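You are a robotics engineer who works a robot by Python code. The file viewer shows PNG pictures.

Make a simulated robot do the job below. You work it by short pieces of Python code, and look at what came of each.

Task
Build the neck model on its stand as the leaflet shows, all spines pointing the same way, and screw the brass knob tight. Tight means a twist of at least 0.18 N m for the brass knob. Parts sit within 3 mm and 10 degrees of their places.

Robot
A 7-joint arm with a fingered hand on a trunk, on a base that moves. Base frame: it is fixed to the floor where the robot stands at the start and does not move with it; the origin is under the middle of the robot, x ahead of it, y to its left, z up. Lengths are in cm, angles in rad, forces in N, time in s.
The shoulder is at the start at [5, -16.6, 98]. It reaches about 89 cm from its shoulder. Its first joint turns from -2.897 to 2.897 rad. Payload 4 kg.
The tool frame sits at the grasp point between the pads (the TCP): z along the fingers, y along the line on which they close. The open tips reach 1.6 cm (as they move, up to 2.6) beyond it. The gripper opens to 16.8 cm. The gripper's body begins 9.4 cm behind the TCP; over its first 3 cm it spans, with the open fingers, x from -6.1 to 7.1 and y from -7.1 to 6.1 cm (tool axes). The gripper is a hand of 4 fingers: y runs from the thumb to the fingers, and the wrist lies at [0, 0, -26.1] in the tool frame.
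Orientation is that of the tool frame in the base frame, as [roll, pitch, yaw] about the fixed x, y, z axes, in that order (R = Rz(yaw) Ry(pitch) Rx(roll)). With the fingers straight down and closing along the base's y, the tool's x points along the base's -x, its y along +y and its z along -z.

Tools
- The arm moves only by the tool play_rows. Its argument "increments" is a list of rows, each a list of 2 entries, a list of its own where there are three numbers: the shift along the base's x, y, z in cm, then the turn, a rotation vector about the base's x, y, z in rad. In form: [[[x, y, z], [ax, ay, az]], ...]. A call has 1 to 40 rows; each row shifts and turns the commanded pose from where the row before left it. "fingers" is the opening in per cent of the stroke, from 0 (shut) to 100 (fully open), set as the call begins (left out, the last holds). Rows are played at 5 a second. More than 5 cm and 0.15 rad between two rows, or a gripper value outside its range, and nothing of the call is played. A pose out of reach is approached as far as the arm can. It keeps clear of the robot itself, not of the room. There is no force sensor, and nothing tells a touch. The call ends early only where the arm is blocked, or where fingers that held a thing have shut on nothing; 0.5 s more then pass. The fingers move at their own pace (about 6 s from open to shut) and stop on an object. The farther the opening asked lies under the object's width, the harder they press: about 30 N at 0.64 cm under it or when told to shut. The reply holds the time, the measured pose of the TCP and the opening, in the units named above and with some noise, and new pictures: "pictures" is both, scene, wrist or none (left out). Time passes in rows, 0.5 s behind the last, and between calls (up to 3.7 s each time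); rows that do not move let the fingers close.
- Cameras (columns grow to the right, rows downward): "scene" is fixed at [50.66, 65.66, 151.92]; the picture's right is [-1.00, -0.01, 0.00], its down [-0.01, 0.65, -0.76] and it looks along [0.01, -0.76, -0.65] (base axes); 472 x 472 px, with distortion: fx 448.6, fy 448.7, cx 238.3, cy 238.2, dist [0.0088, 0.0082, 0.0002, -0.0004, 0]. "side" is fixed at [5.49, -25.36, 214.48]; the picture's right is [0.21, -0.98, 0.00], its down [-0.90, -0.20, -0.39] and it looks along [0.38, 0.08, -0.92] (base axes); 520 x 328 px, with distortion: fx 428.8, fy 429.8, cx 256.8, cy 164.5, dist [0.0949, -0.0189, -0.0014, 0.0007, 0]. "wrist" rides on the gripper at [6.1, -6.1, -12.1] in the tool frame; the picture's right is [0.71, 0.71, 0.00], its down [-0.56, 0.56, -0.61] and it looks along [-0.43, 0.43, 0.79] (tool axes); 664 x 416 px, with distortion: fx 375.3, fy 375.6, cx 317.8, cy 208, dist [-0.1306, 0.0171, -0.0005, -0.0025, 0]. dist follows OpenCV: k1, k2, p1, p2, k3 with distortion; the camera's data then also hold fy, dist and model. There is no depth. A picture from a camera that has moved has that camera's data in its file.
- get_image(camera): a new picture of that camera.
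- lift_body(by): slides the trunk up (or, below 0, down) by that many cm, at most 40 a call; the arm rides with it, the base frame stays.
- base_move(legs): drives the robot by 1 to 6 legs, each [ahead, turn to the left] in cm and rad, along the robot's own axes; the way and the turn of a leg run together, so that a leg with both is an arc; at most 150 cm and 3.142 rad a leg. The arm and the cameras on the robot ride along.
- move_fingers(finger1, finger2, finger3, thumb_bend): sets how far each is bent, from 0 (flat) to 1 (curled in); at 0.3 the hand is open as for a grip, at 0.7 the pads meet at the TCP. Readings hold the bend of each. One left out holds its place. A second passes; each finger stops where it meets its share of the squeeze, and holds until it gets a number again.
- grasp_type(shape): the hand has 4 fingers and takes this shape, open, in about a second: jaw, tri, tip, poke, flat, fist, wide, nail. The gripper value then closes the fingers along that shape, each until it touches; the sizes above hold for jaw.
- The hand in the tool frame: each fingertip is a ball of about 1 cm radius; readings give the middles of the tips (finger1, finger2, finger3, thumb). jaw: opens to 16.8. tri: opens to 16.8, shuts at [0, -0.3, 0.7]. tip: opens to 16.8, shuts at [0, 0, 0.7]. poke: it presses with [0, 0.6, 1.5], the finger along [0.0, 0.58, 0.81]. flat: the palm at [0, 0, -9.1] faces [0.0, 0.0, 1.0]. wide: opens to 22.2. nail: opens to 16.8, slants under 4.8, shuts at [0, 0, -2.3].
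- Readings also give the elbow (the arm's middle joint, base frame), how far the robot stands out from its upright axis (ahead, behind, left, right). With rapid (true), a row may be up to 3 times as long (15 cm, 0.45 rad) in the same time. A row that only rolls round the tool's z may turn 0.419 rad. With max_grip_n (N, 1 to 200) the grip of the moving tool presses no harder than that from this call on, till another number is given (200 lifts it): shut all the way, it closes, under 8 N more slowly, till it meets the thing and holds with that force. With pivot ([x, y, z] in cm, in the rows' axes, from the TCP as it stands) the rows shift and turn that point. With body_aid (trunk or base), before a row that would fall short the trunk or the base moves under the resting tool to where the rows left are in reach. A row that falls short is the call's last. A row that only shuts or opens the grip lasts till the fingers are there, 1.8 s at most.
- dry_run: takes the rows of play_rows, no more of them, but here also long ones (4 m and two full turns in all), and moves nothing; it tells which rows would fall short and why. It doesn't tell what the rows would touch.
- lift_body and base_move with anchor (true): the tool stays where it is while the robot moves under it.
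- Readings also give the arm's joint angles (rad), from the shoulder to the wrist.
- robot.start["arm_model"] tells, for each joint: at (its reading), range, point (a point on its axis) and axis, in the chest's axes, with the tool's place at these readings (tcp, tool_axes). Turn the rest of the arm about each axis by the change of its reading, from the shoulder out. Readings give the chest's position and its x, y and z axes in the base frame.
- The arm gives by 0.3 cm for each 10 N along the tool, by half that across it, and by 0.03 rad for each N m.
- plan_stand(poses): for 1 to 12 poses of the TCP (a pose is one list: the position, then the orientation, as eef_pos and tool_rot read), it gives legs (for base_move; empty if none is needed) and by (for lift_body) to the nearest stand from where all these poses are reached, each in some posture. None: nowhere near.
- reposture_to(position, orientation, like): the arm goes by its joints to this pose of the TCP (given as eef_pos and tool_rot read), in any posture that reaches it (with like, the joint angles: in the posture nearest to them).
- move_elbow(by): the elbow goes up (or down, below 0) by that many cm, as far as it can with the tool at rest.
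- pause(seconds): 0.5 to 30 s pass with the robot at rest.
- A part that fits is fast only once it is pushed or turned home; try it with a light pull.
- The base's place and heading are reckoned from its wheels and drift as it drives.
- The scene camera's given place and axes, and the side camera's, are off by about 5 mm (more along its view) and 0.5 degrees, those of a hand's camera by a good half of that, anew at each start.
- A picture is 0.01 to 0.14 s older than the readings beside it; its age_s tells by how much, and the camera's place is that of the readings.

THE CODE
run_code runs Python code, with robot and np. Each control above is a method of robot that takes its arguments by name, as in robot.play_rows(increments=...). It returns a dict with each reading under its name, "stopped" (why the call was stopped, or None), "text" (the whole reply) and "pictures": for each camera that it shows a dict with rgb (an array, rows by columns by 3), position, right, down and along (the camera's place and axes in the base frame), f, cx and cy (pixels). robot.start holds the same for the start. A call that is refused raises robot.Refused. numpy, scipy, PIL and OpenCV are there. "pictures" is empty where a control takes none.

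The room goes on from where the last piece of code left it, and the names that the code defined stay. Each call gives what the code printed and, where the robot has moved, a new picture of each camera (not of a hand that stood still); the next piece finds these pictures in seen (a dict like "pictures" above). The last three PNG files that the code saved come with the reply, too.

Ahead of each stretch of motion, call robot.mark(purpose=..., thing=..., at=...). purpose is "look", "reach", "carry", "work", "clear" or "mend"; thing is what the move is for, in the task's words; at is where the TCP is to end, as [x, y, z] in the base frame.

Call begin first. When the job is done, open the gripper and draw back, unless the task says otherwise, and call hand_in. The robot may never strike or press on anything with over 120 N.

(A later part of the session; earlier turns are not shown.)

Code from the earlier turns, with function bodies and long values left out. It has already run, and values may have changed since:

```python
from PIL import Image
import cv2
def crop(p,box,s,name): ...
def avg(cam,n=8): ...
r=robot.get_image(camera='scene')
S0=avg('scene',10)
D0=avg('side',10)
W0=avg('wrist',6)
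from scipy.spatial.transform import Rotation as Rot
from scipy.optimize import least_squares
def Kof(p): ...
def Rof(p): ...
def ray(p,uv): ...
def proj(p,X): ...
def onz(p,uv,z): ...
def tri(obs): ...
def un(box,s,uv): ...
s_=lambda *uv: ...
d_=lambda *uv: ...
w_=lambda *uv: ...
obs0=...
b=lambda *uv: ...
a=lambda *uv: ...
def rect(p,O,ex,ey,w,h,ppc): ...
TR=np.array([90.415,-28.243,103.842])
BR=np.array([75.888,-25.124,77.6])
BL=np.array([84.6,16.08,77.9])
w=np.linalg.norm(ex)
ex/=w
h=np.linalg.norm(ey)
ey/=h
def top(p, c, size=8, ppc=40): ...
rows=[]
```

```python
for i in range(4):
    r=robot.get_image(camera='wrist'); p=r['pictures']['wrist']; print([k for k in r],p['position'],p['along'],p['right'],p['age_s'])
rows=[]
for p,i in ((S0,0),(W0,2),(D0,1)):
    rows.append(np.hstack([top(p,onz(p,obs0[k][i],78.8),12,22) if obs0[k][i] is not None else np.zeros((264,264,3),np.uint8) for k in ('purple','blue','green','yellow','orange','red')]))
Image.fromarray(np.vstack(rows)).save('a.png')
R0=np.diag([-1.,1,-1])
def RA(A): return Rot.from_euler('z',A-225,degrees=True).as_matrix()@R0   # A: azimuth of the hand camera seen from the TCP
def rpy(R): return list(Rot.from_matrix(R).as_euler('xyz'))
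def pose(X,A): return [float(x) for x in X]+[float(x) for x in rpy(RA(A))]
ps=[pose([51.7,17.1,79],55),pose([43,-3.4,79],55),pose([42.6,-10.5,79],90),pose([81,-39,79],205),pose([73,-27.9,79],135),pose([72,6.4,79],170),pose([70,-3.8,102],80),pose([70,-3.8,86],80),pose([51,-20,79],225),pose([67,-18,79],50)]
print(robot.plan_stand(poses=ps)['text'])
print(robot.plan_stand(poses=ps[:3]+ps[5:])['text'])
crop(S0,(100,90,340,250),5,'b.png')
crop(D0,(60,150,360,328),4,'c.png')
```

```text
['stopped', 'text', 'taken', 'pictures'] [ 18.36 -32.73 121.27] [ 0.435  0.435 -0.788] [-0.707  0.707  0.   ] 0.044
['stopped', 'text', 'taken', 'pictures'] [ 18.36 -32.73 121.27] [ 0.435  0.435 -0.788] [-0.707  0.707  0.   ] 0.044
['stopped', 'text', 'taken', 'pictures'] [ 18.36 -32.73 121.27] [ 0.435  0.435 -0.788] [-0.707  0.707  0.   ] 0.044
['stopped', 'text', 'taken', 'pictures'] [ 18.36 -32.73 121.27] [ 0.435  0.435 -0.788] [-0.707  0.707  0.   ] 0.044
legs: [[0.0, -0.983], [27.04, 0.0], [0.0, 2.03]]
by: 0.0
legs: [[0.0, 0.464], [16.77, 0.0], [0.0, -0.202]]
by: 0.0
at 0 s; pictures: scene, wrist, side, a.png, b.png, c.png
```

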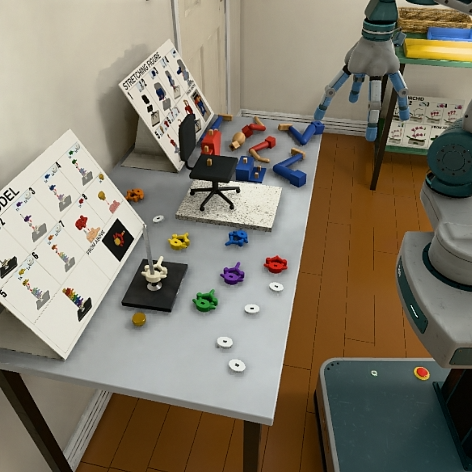

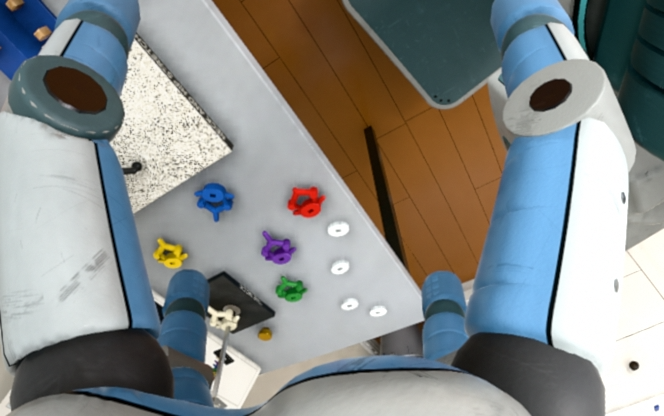

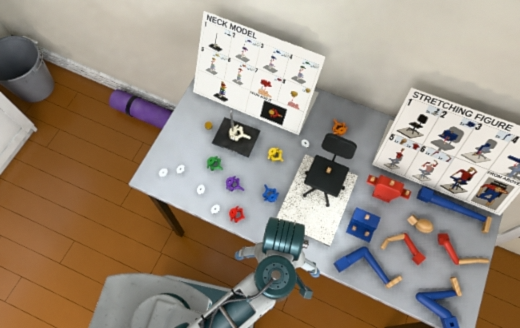

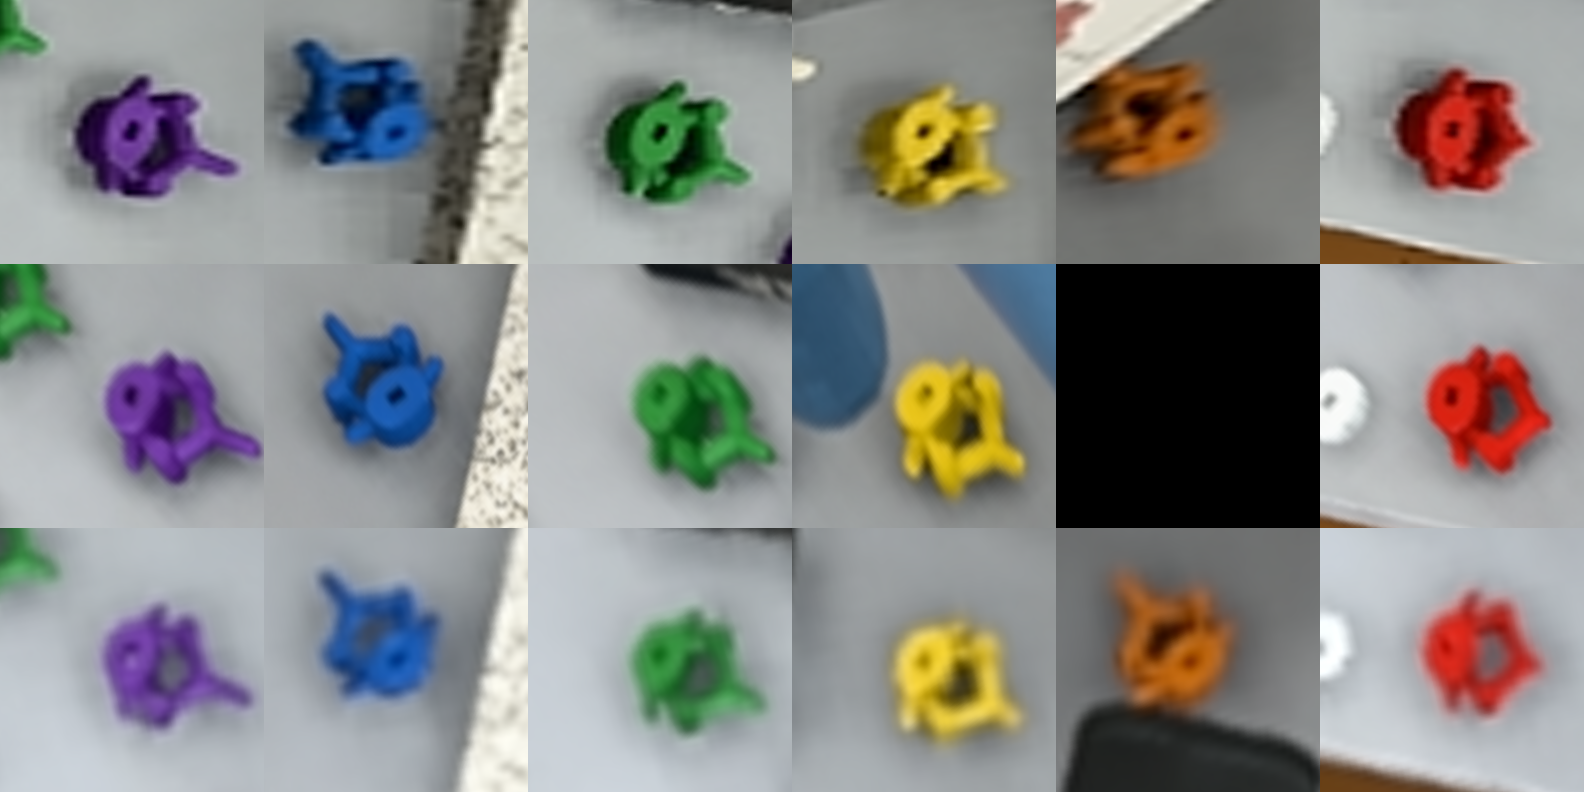

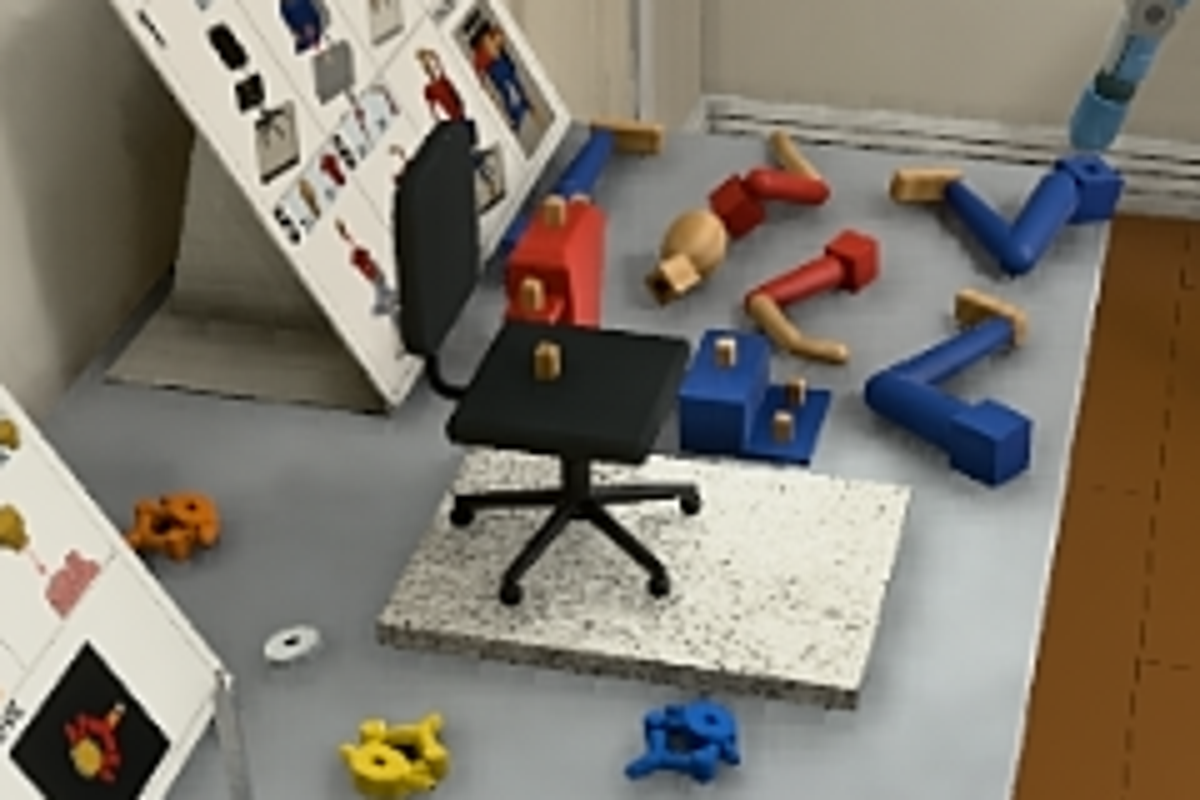

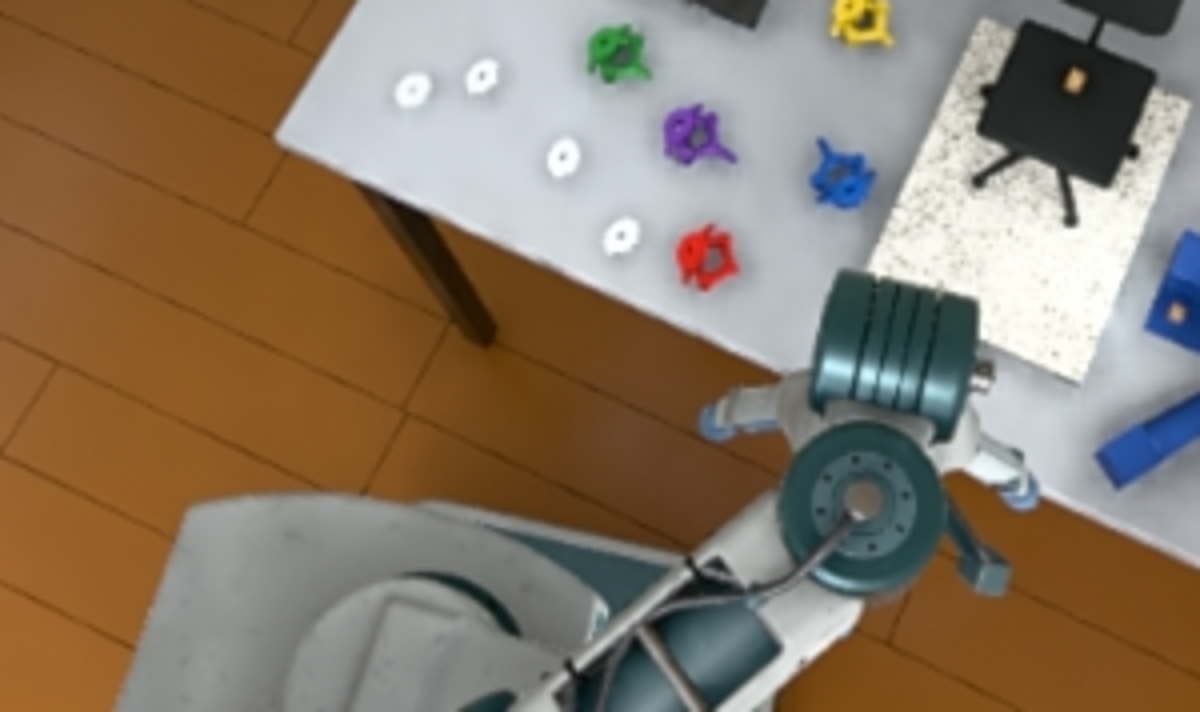

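```python
ZT=77.35
for uv in [(273,420),(300,260),(322,140)]: print('edge',onz(S0,uv,ZT))
c=lambda *uv: un((60,150),4,uv); b=lambda *uv: un((100,90),5,uv)
print('corner',tri([(S0,(273,420)),(D0,c(277,135))]))
print('legfoot',onz(D0,c(487,344),0))
print('chair back top', tri([(S0,b(440,135)),(D0,d_(1075,205))]), tri([(S0,b(462,120)),(D0,d_(1225,260))]))
print('seat', tri([(S0,b(645,445)),(D0,d_(930,495))]),tri([(S0,b(450,425)),(D0,d_(1000,333))]))
print('plate', tri([(S0,b(378,625)),(D0,d_(932,327))]), onz(S0,b(860,690),79),onz(S0,b(910,488),79))
print('leaflet2 corner',onz(S0,b(390,410),ZT),onz(S0,b(107,378),ZT))
print('platform corner',tri([(S0,(447,340)),(D0,c(190,512))]))
print('platform front',tri([(S0,(398,262)),(D0,c(400,500))]))
for z in (80,85,90):
    print(z,[onz(D0,c(*u),z)[:2] for u in [(190,512),(320,492),(470,520),(600,600)]],[onz(S0,u,z)[:2] for u in [(396,280),(405,235),(440,366)]])
print('base',tri([(S0,(322,364)),(W0,(440,107))]))
crop(S0,(300,0,472,472),2.6,'a.png')
AM=robot.start['arm_model']
def fk(q):
    R=np.eye(3);t=np.zeros(3);pts=[]
    for i in range(7):
        a=np.array(AM['axis'][i]);a/=np.linalg.norm(a);p=np.array(AM['point'][i])
        pts.append(R@p+t)
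        Ri=Rot.from_rotvec(a*(q[i]-AM['at'][i])).as_matrix()
        t=t+R@(p-Ri@p);R=R@Ri
    return R@np.array(AM['tcp'])+t,R@np.array(AM['tool_axes']).T,pts
lo,hi=np.array(AM['range']).T
def ik(X,R,q0,w=0.02):
    f=lambda q:np.r_[fk(q)[0]-X,30*Rot.from_matrix(fk(q)[1]@R.T).as_rotvec(),w*(q-q0)]
    s=least_squares(f,np.clip(q0,lo+1e-3,hi-1e-3),bounds=(lo,hi)); return s.x,np.linalg.norm(s.fun[:6])
for z in (-31,-27,-20,-12,-4,3):
    out=[]
    for x in range(56,82,2):
        q,e=ik(np.array([x,0,z]),RA(120),np.array([0.3,-0.3,0.5,1,0,1.5,0.]));out.append((x,round(e,1)))
    print(z,out)
```

```text
edge [45.053 27.254 77.35 ]
edge [ 36.61  -12.935  77.35 ]
edge [ 23.557 -72.375  77.35 ]
corner (array([45.266, 27.5  , 77.982]), [array([-1. , -0.5]), array([-0.3,  0.4])])
legfoot [47.182 22.765  0.   ]
chair back top (array([ 63.918, -33.507, 104.45 ]), [array([-1. , -0.6]), array([-0.3,  0.9])]) (array([ 63.855, -41.17 , 101.657]), [array([-1.4, -0.8]), array([-0.4,  1.3])])
seat (array([ 54.108, -29.904,  89.36 ]), [array([-0., -0.]), array([-0.,  0.])]) (array([ 64.11 , -31.974,  89.115]), [array([0.2, 0.1]), array([ 0.1, -0.2])])
plate (array([ 68.424, -28.629,  78.754]), [array([-0., -0.]), array([-0.,  0.])]) [ 43.061 -23.151  79.   ] [ 39.359 -41.423  79.   ]
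leaflet2 corner [ 70.54  -51.967  77.35 ] [ 88.676 -55.465  77.35 ]
platform corner (array([14.91 , 19.196, 89.084]), [array([5.9, 1.9]), array([ 2.7, -2.5])])
platform front (array([19.151,  4.021, 92.42 ]), [array([9.6, 2.7]), array([ 4.4, -5.3])])
80 [array([14.743, 22.95 ]), array([18.1  , 13.934]), array([18.452,  2.229]), array([14.958, -8.883])] [array([16.468, -3.95 ]), array([ 10.312, -19.394]), array([14.002, 17.89 ])]
85 [array([14.399, 21.154]), array([17.631, 12.473]), array([17.97 ,  1.204]), array([14.606, -9.496])] [array([18.845,  0.89 ]), array([ 13.117, -13.481]), array([16.55 , 21.211])]
90 [array([14.055, 19.357]), array([17.162, 11.012]), array([17.488,  0.178]), array([ 14.254, -10.108])] [array([21.223,  5.729]), array([15.923, -7.568]), array([19.099, 24.532])]
base (array([25.913,  1.917, 55.129]), [array([18.8,  2.8]), array([-22.3,  11.2])])
-31 [(56, np.float64(0.0)), (58, np.float64(0.0)), (60, np.float64(0.0)), (62, np.float64(0.0)), (64, np.float64(0.0)), (66, np.float64(0.0)), (68, np.float64(0.0)), (70, np.float64(0.0)), (72, np.float64(0.0)), (74, np.float64(0.0)), (76, np.float64(0.0)), (78, np.float64(0.2)), (80, np.float64(1.7))]
-27 [(56, np.float64(0.0)), (58, np.float64(0.0)), (60, np.float64(0.0)), (62, np.float64(0.0)), (64, np.float64(0.0)), (66, np.float64(0.0)), (68, np.float64(0.0)), (70, np.float64(0.0)), (72, np.float64(0.0)), (74, np.float64(0.0)), (76, np.float64(0.0)), (78, np.float64(0.0)), (80, np.float64(1.6))]
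-20 [(56, np.float64(0.0)), (58, np.float64(0.0)), (60, np.float64(0.0)), (62, np.float64(0.0)), (64, np.float64(0.0)), (66, np.float64(0.0)), (68, np.float64(0.0)), (70, np.float64(0.0)), (72, np.float64(0.0)), (74, np.float64(0.0)), (76, np.float64(0.0)), (78, np.float64(0.3)), (80, np.float64(1.8))]
-12 [(56, np.float64(0.0)), (58, np.float64(0.0)), (60, np.float64(0.0)), (62, np.float64(0.0)), (64, np.float64(0.0)), (66, np.float64(0.0)), (68, np.float64(0.0)), (70, np.float64(0.0)), (72, np.float64(0.0)), (74, np.float64(0.0)), (76, np.float64(0.0)), (78, np.float64(1.4)), (80, np.float64(2.9))]
-4 [(56, np.float64(0.0)), (58, np.float64(0.0)), (60, np.float64(0.0)), (62, np.float64(0.0)), (64, np.float64(0.0)), (66, np.float64(0.0)), (68, np.float64(0.0)), (70, np.float64(0.0)), (72, np.float64(0.0)), (74, np.float64(0.5)), (76, np.float64(1.9)), (78, np.float64(3.3)), (80, np.float64(4.8))]
3 [(56, np.float64(0.0)), (58, np.float64(0.0)), (60, np.float64(0.0)), (62, np.float64(0.0)), (64, np.float64(0.0)), (66, np.float64(0.0)), (68, np.float64(0.0)), (70, np.float64(0.2)), (72, np.float64(1.6)), (74, np.float64(2.9)), (76, np.float64(4.3)), (78, np.float64(5.7)), (80, np.float64(7.0))]
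at 0 s; pictures: a.png
```

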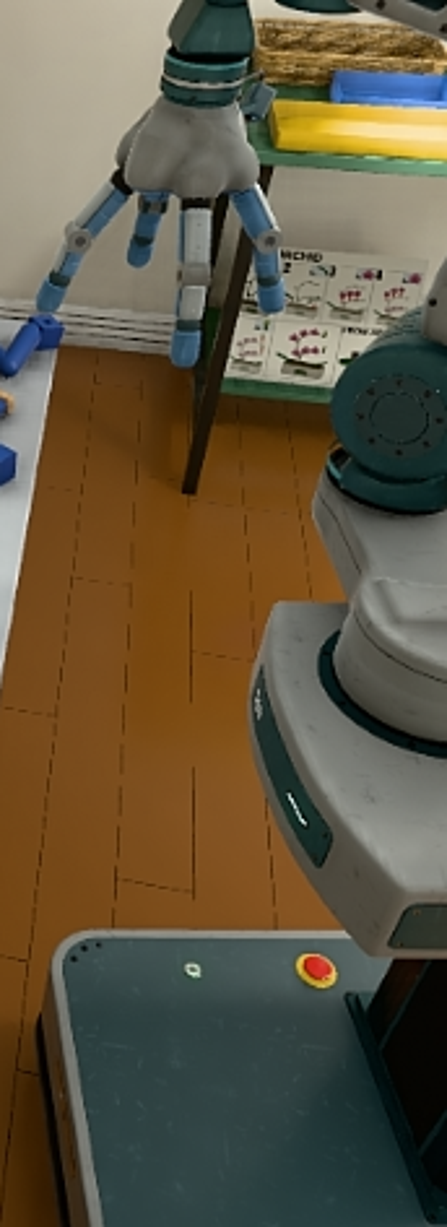

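```python
robot.mark(purpose='reach',thing='the stand and parts of the neck model',at=[31.5,-44.8,109.4])
r=robot.base_move(legs=[[0,-1.4],[17*1.19,1.19]])
print(r['text']); LAST=r
```

```text
time: 6.8
eef_pos: [31.89, -44.28, 109.38]
tool_rot: [3.139, 0.001, 2.937]
grip_width: 16.79
shape: jaw
bend: [0.3, 0.3, 0.3, 0.3]
fingertips: [[9.25, 0.01, 0.72], [-0.03, 9.34, 0.65], [-9.33, -0.02, 0.71], [-0.05, -9.27, 0.7]]
joint angles: [1.634, -0.944, -0.349, 1.92, -0.677, 1.571, -1.583]
elbow: [11.31, -26.3, 131.61]
trunk travel left (down, up): [-54.4, 4.6]
robot x, y, heading: [13.47, -13.01, -0.202]
stands out: [34.9, 25.8, 26.7, 37.1]
chest position: [13.43, -13.23, 106.09]
chest axes: [[0.9792, -0.203, 0.0003], [0.203, 0.9792, 0.0001], [-0.0003, 0.0, 1.0]]
at 7 s; pictures: scene, wrist, side
```

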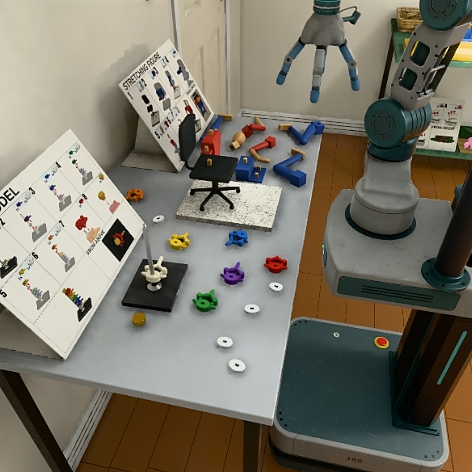

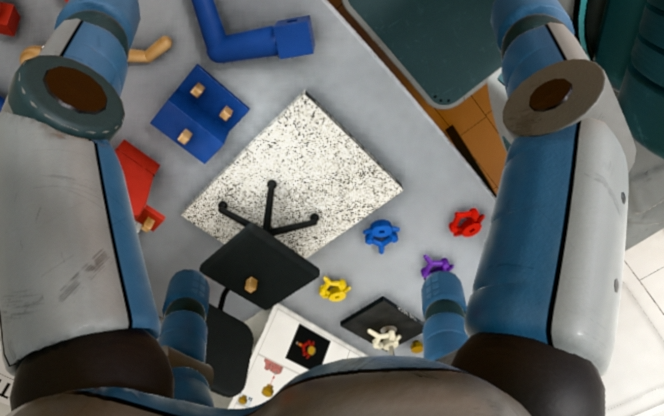

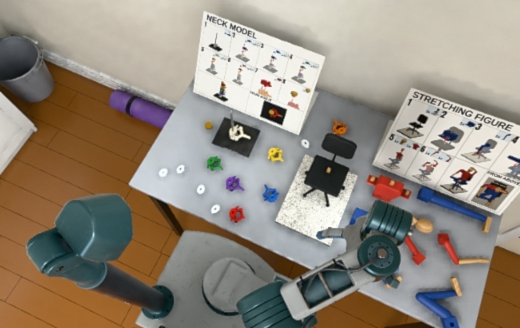

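```python
from scipy.interpolate import CubicSpline, PchipInterpolator
W1=avg('wrist',4)
CMD={'p':np.array([31.87,-44.3,109.35]),'R':RA(225+np.degrees(-0.204))}
LOG=[]
def Aof(R):
    v=R@np.array([1,-1,0.]); return np.degrees(np.arctan2(v[1],v[0]))%360
CMD['A']=Aof(CMD['R'])
def rows_to(wps,v=4.0,w=0.13,nmin=1,ease=True):
    """wps: list of (pos, A[, tilt rotvec]); a flowing path from CMD"""
    t0=CMD.get('tilt',np.zeros(3))
    K=[np.r_[CMD['p'],np.radians(CMD['A']),t0]]
    for wp in wps:
        K.append(np.r_[wp[0],np.radians(wp[1]),wp[2] if len(wp)>2 else K[-1][4:]])
    K=np.array(K,float); d=np.diff(K,axis=0)
    L=np.maximum(np.maximum(np.linalg.norm(d[:,:3],axis=1)/v,np.linalg.norm(d[:,3:],axis=1)/w),1e-3)
    s=np.r_[0,np.cumsum(L)]; f=PchipInterpolator(s,K,axis=0)
    ss=np.linspace(0,s[-1],600); F=f(ss); d=np.diff(F,axis=0)
    c=np.r_[0,np.cumsum(np.maximum(np.maximum(np.linalg.norm(d[:,:3],axis=1)/v,np.linalg.norm(d[:,3:],axis=1)/w),1e-9))]
    n=max(nmin,int(np.ceil(c[-1])))
    while True:
        wt=np.array([min(1,(i+1)/3,(n-i)/3) for i in range(n)]) if ease else np.ones(n)
        if c[-1]*wt.max()/wt.sum()<=1.0: break
        n+=1
    Q=f(np.interp(np.r_[0,np.cumsum(wt)]/wt.sum()*c[-1],c,ss))
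    Rs=[Rot.from_rotvec(q[4:]).as_matrix()@RA(np.degrees(q[3])) for q in Q]
    rows=[[[float(x) for x in Q[i+1,:3]-Q[i,:3]],[float(x) for x in Rot.from_matrix(Rs[i+1]@Rs[i].T).as_rotvec()]] for i in range(n)]
    return rows,Q
def show(r):
    Rm=Rot.from_euler('xyz',r['tool_rot']).as_matrix()
    print('t',r['time'],'stop',r['stopped'],'pos',r['eef_pos'],'err',np.round(np.array(r['eef_pos'])-CMD['p'],2),'rerr',np.round(Rot.from_matrix(Rm@CMD['R'].T).as_rotvec(),3),'A %.1f'%Aof(Rm),'w',r['grip_width'])
    print('  q',r['joint angles'],'chestz',r['chest position'][2],'tips',r['fingertips'],'bend',r['bend'])
def go(wps,fingers=None,v=4.0,w=0.13,nmin=1,hold=0,ease=True,quiet=False,**kw):
    global LAST
    rows,Q=rows_to(wps,v,w,nmin,ease); rows+= [[[0,0,0],[0,0,0]]]*hold
    if fingers is not None: kw['fingers']=float(fingers)
    for i in range(0,len(rows),40):
        r=robot.play_rows(increments=rows[i:i+40],**kw)
        if r['stopped']: print(r['text']); break
    q=Q[-1]; CMD.update(p=q[:3].copy(),A=np.degrees(q[3]),tilt=q[4:].copy(),R=Rot.from_rotvec(q[4:]).as_matrix()@RA(np.degrees(q[3])))
    LAST=r; LOG.append((dict(CMD),r))
    if not quiet: show(r)
    return r
def dry(wps,**k):
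    rows,Q=rows_to(wps,**k); print(len(rows),robot.dry_run(increments=rows[:40])['text'])
V={}
def snap(name,n=4):
    p=avg('wrist',n); p['cmd']=dict(CMD); p['r']=LAST; V[name]=p; return p
dry([([52,-10,103],198),([54.1,11.7,86],162),([54.1,11.7,79],162)])
robot.mark(purpose='reach',thing='first white disc',at=[54.1,11.7,79.1])
r=go([([52,-10,103],198)],fingers=68); print(r['text'])
p=snap('w2'); crop(p,(0,0,664,416),2,'a.png')
```

```text
22 every row is in reach
fingertips at the last pose, as now bent (base frame): [[49.9, 20.1, 78.3], [62.4, 16.0, 78.3], [58.3, 3.5, 78.3], [45.8, 7.5, 78.3]]
t 10.1 stop None pos [52.05, -9.8, 103.11] err [0.05 0.2  0.11] rerr [ 0.001  0.001 -0.   ] A 198.0 w 11.42
  q [0.469, -1.323, -0.281, 2.082, 0.003, 1.34, -0.456] chestz 105.87 tips [[6.65, 0.06, 0.7], [0.0, 6.56, 0.7], [-6.66, 0.01, 0.7], [-0.04, -6.9, 0.73]] bend [0.43, 0.43, 0.43, 0.43]
time: 10.1
eef_pos: [52.05, -9.8, 103.11]
tool_rot: [-3.142, -0.001, 2.67]
grip_width: 11.42
shape: jaw
bend: [0.43, 0.43, 0.43, 0.43]
fingertips: [[6.65, 0.06, 0.7], [0.0, 6.56, 0.7], [-6.66, 0.01, 0.7], [-0.04, -6.9, 0.73]]
joint angles: [0.469, -1.323, -0.281, 2.082, 0.003, 1.34, -0.456]
elbow: [29.41, -27.09, 131.9]
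joints allow a turn about the tool's z of: [4.189, -2.443]
trunk travel left (down, up): [-54.4, 4.6]
robot x, y, heading: [13.46, -13.01, -0.202]
stands out: [46.6, 25.8, 26.7, 26.7]
chest position: [13.4, -13.27, 105.87]
chest axes: [[0.9792, -0.2029, 0.0], [0.2029, 0.9792, -0.0001], [0.0, 0.0001, 1.0]]
at 10 s; pictures: scene, wrist, side, a.png
```

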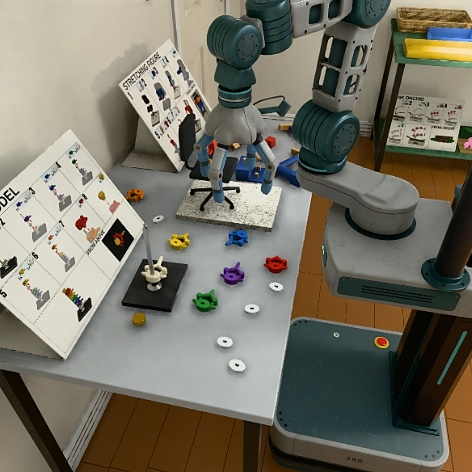

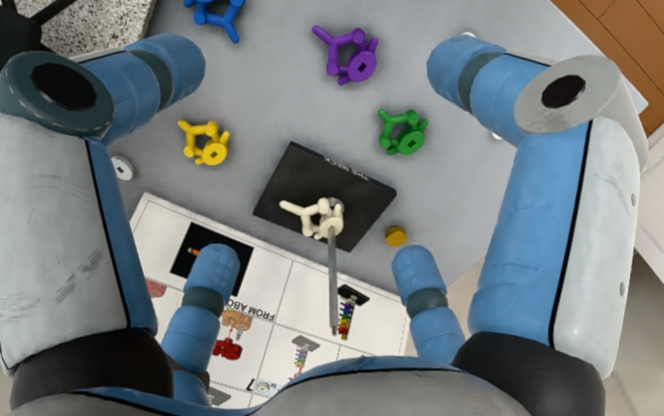

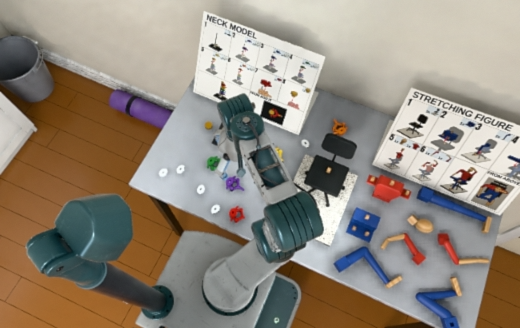

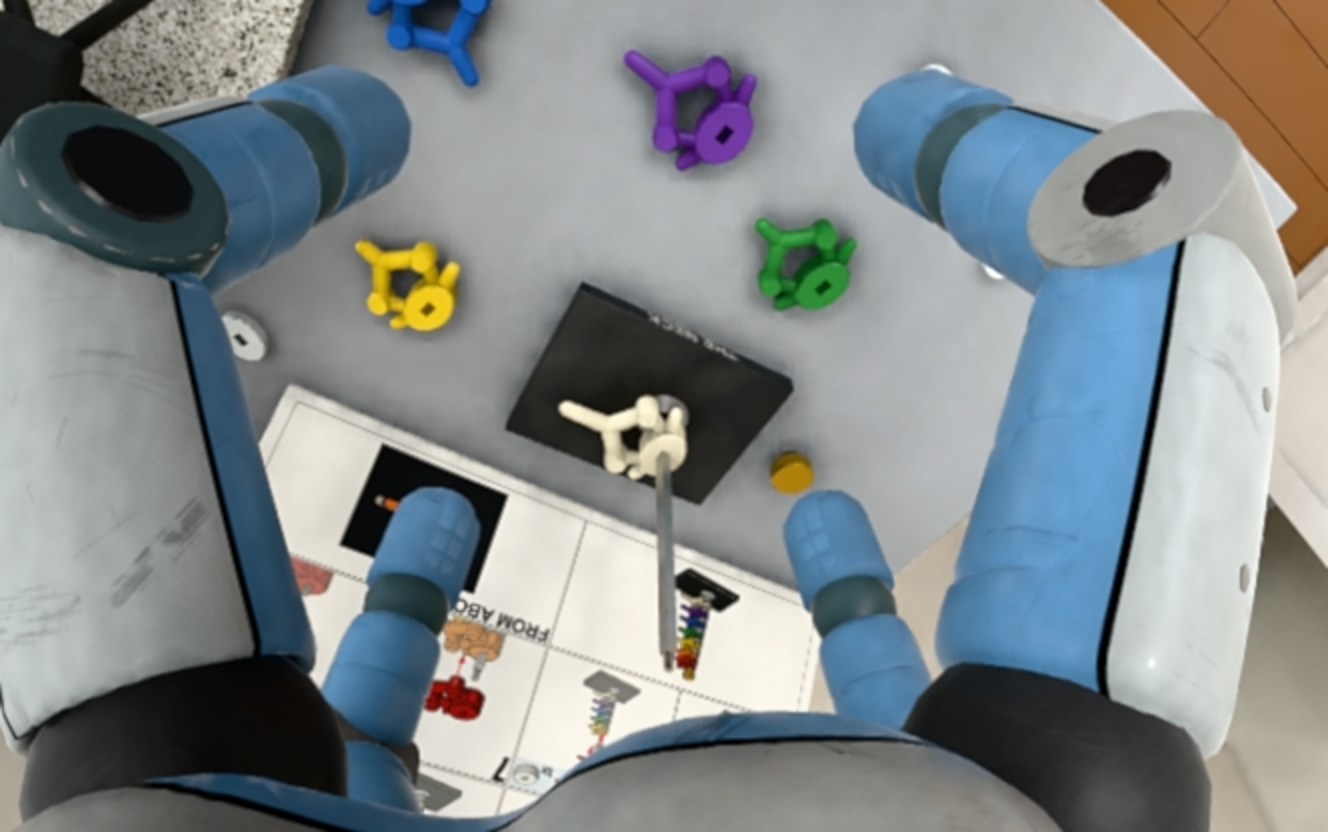

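```python
from PIL import ImageDraw
def zoom(p,c,half,s,pts=(),grid=0):
    hx,hy=(half,half) if np.isscalar(half) else half
    x0,y0=int(round(c[0]))-hx,int(round(c[1]))-hy
    src=p['f32'].astype(np.float32)
    uu,vv=np.meshgrid(x0+np.arange(2*hx*s)/s,y0+np.arange(2*hy*s)/s)
    im=Image.fromarray(np.clip(cv2.remap(src,uu.astype(np.float32),vv.astype(np.float32),cv2.INTER_CUBIC),0,255).astype(np.uint8))
    d=ImageDraw.Draw(im)
    for q in pts:
        q=np.asarray(q,float)
        if q.ndim==1:
            x,y=(q[0]-x0)*s,(q[1]-y0)*s; d.line([x-5,y,x+5,y],fill=(255,0,255)); d.line([x,y-5,x,y+5],fill=(255,0,255))
        else: d.line([((a-x0)*s,(b-y0)*s) for a,b in q],fill=(255,0,255))
    d.text((2,2),f'x0={x0} y0={y0} s={s}',fill=(255,0,0))
    return im
def hcat(ims,name):
    W=sum(i.width for i in ims);H=max(i.height for i in ims);o=Image.new('RGB',(W,H));x=0
    for i in ims:o.paste(i,(x,0));x+=i.width
    o.save(name)
p=V['w2']
hcat([zoom(p,(334,322),25,14),zoom(p,(396,236),25,14)],'a.png')
zoom(p,(325,200),(85,65),8).save('b.png')
hcat([zoom(p,(346,55),40,7),zoom(p,(403,132),35,7),zoom(p,(204,142),35,7)],'c.png')
```

```text
at 10 s; pictures: a.png, b.png, c.png
```

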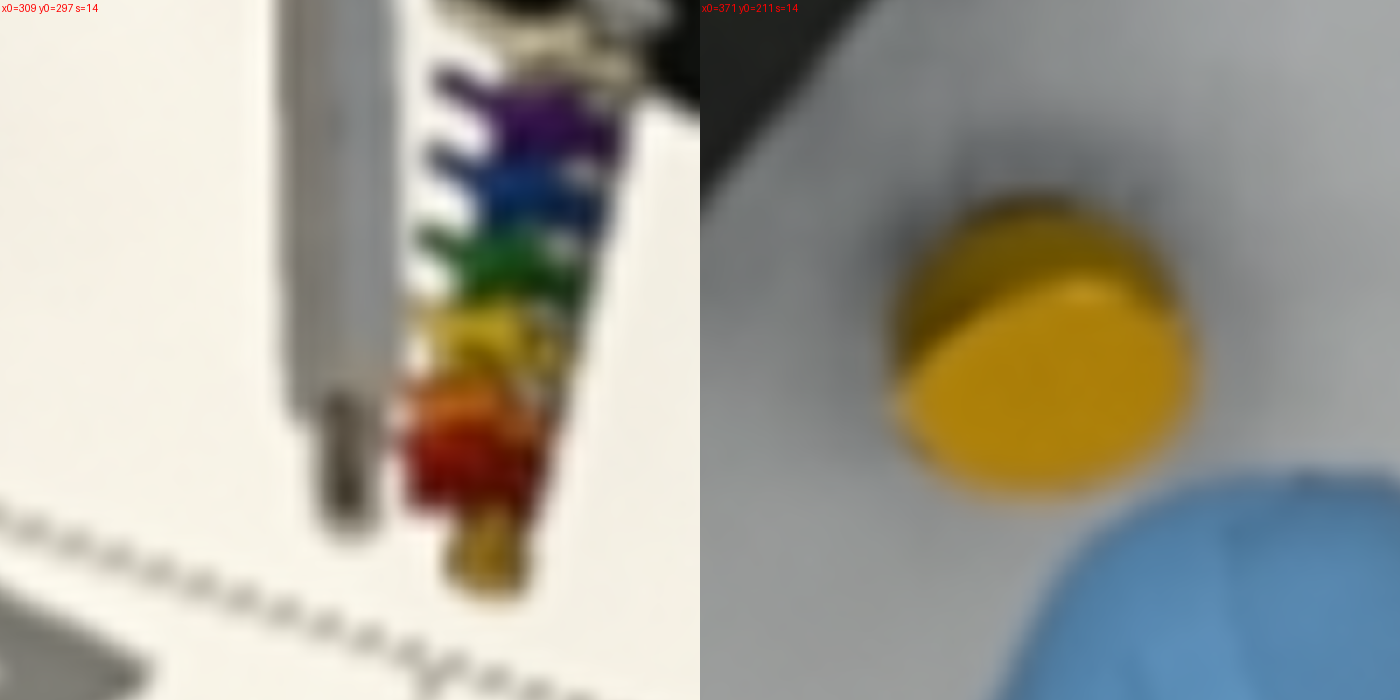

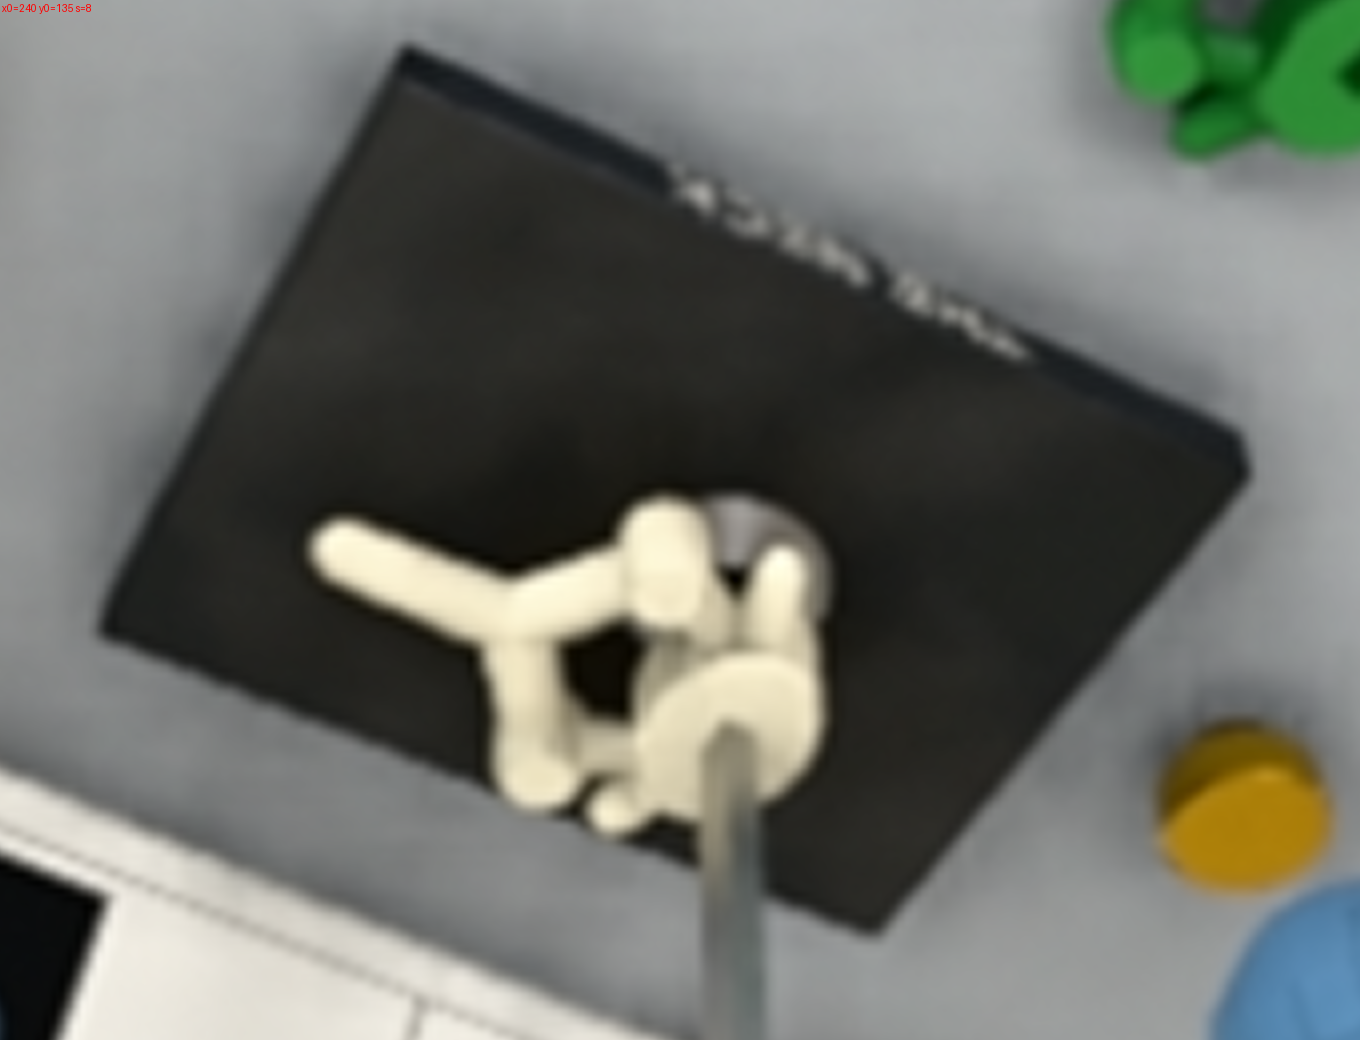

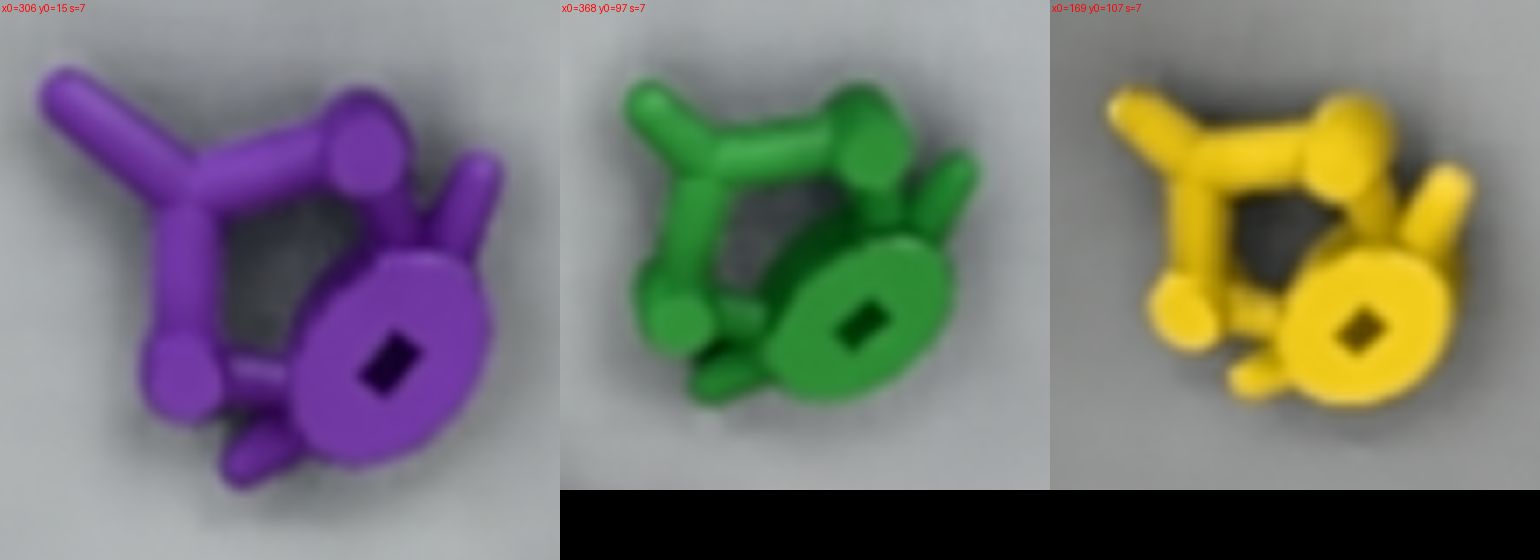

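```python
p=V['w2']
o2={'purple':(306+391/7,15+364/7),'green':(368+(862-560)/7,97+325/7),'yellow':(169+(1360-1050)/7,107+332/7)}
sh=[]
for k,uv in o2.items():
    X,e=tri([(S0,obs0[k][0]),(D0,obs0[k][1]),(W0,obs0[k][2])]); Y=onz(p,uv,78.8); print(k,X,Y); sh.append(Y-X)
sh=np.mean(sh,0); print(sh)
tgt=np.array([54.08,11.71,0])+sh; tgt[2]=85
r=go([(tgt+[0,-2,6],166),(tgt,162)],fingers=32)
p=snap('w3'); crop(p,(0,0,664,416),2,'a.png')
```

```text
purple [53.116 -5.835 78.806] [53.156 -5.126 78.8  ]
green [59.062  2.242 78.841] [59.16   3.099 78.8  ]
yellow [ 67.154 -17.693  78.675] [ 67.285 -17.241  78.8  ]
[0.089 0.673 0.026]
t 12.6 stop None pos [54.26, 12.52, 85.03] err [0.09 0.14 0.03] rerr [-0.     0.003 -0.   ] A 162.0 w 5.39
  q [-0.01, -1.211, 0.374, 1.995, -0.003, 0.775, 0.548] chestz 105.87 tips [[3.53, -0.06, 0.69], [0.1, 3.61, 0.68], [-3.6, 0.05, 0.68], [0.04, -3.74, 0.62]] bend [0.57, 0.57, 0.57, 0.57]
at 13 s; pictures: scene, wrist, side, a.png
```

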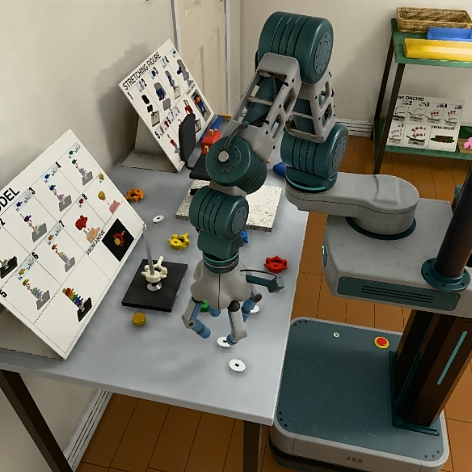

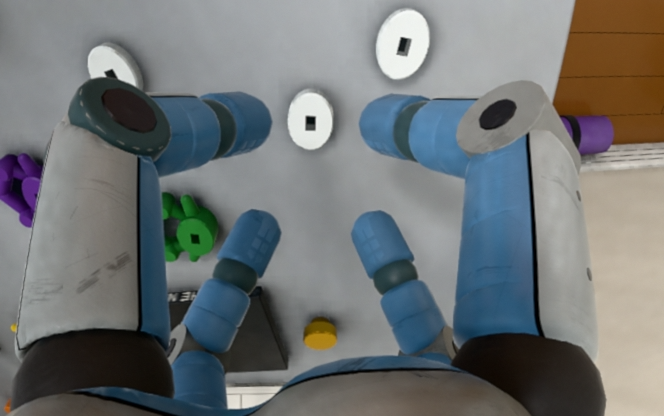

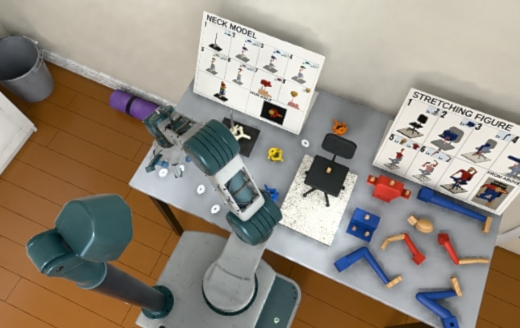

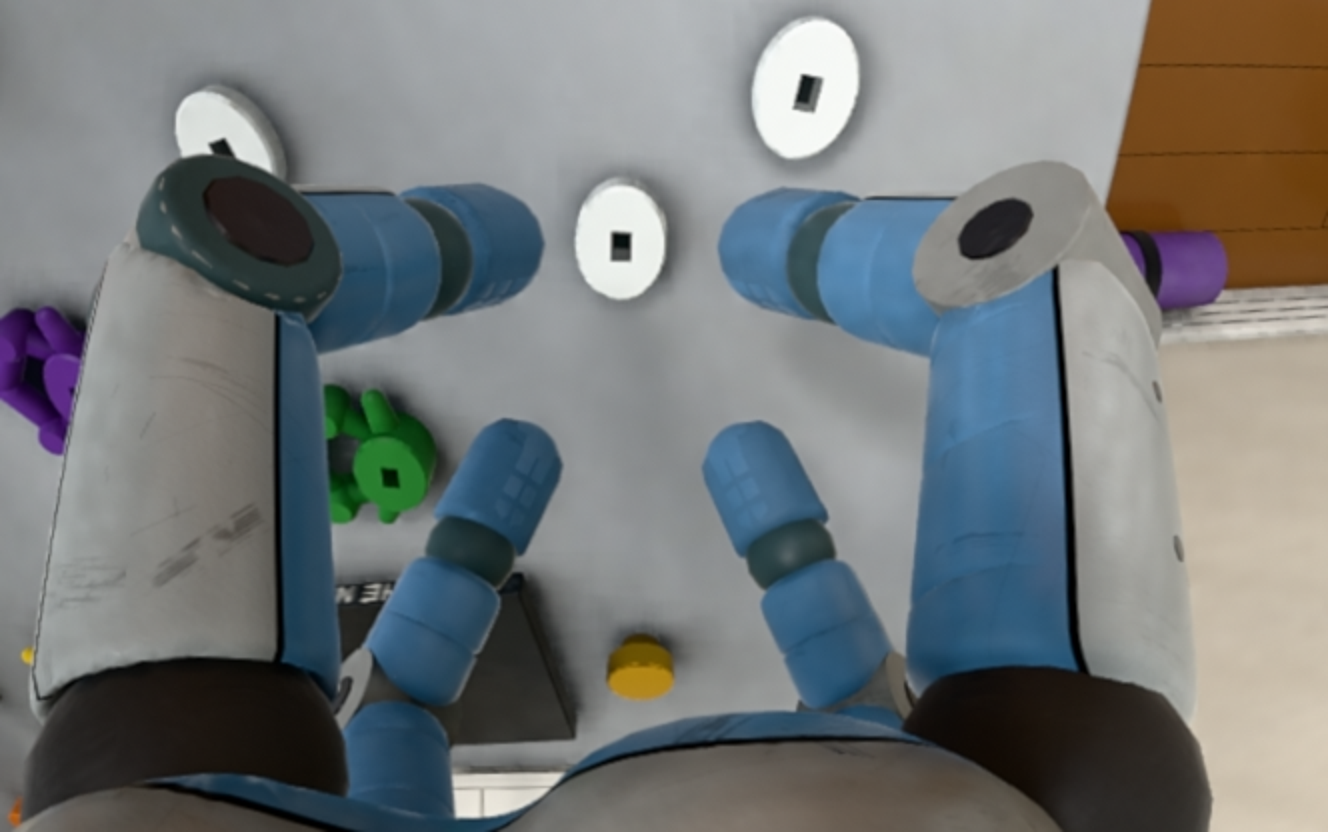

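```python
p=V['w3']; S3=avg('scene',6)
def tipsW(r):
    Rm=Rot.from_euler('xyz',r['tool_rot']).as_matrix(); return np.array(r['eef_pos'])+np.array(r['fingertips'])@Rm.T
def ball(p,X,rad=1.0):
    d=X-p['position'];d/=np.linalg.norm(d);a=np.cross(d,[1,0.1,0]);a/=np.linalg.norm(a);b=np.cross(d,a)
    t=np.linspace(0,2*np.pi,40)[:,None]; return proj(p,X+rad*(np.cos(t)*a+np.sin(t)*b))
zoom(p,(318,175),(125,100),6,[ball(p,X,.95) for X in tipsW(LAST)]).save('a.png')
hcat([zoom(p,(310,120),(28,38),9),zoom(p,(403,44),(32,40),9),zoom(p,(115,62),(32,30),9)],'b.png')
hcat([zoom(p,(285,335),(65,50),8),zoom(p,(192,232),(30,35),8)],'c.png')
```

```text
at 13 s; pictures: a.png, b.png, c.png
```

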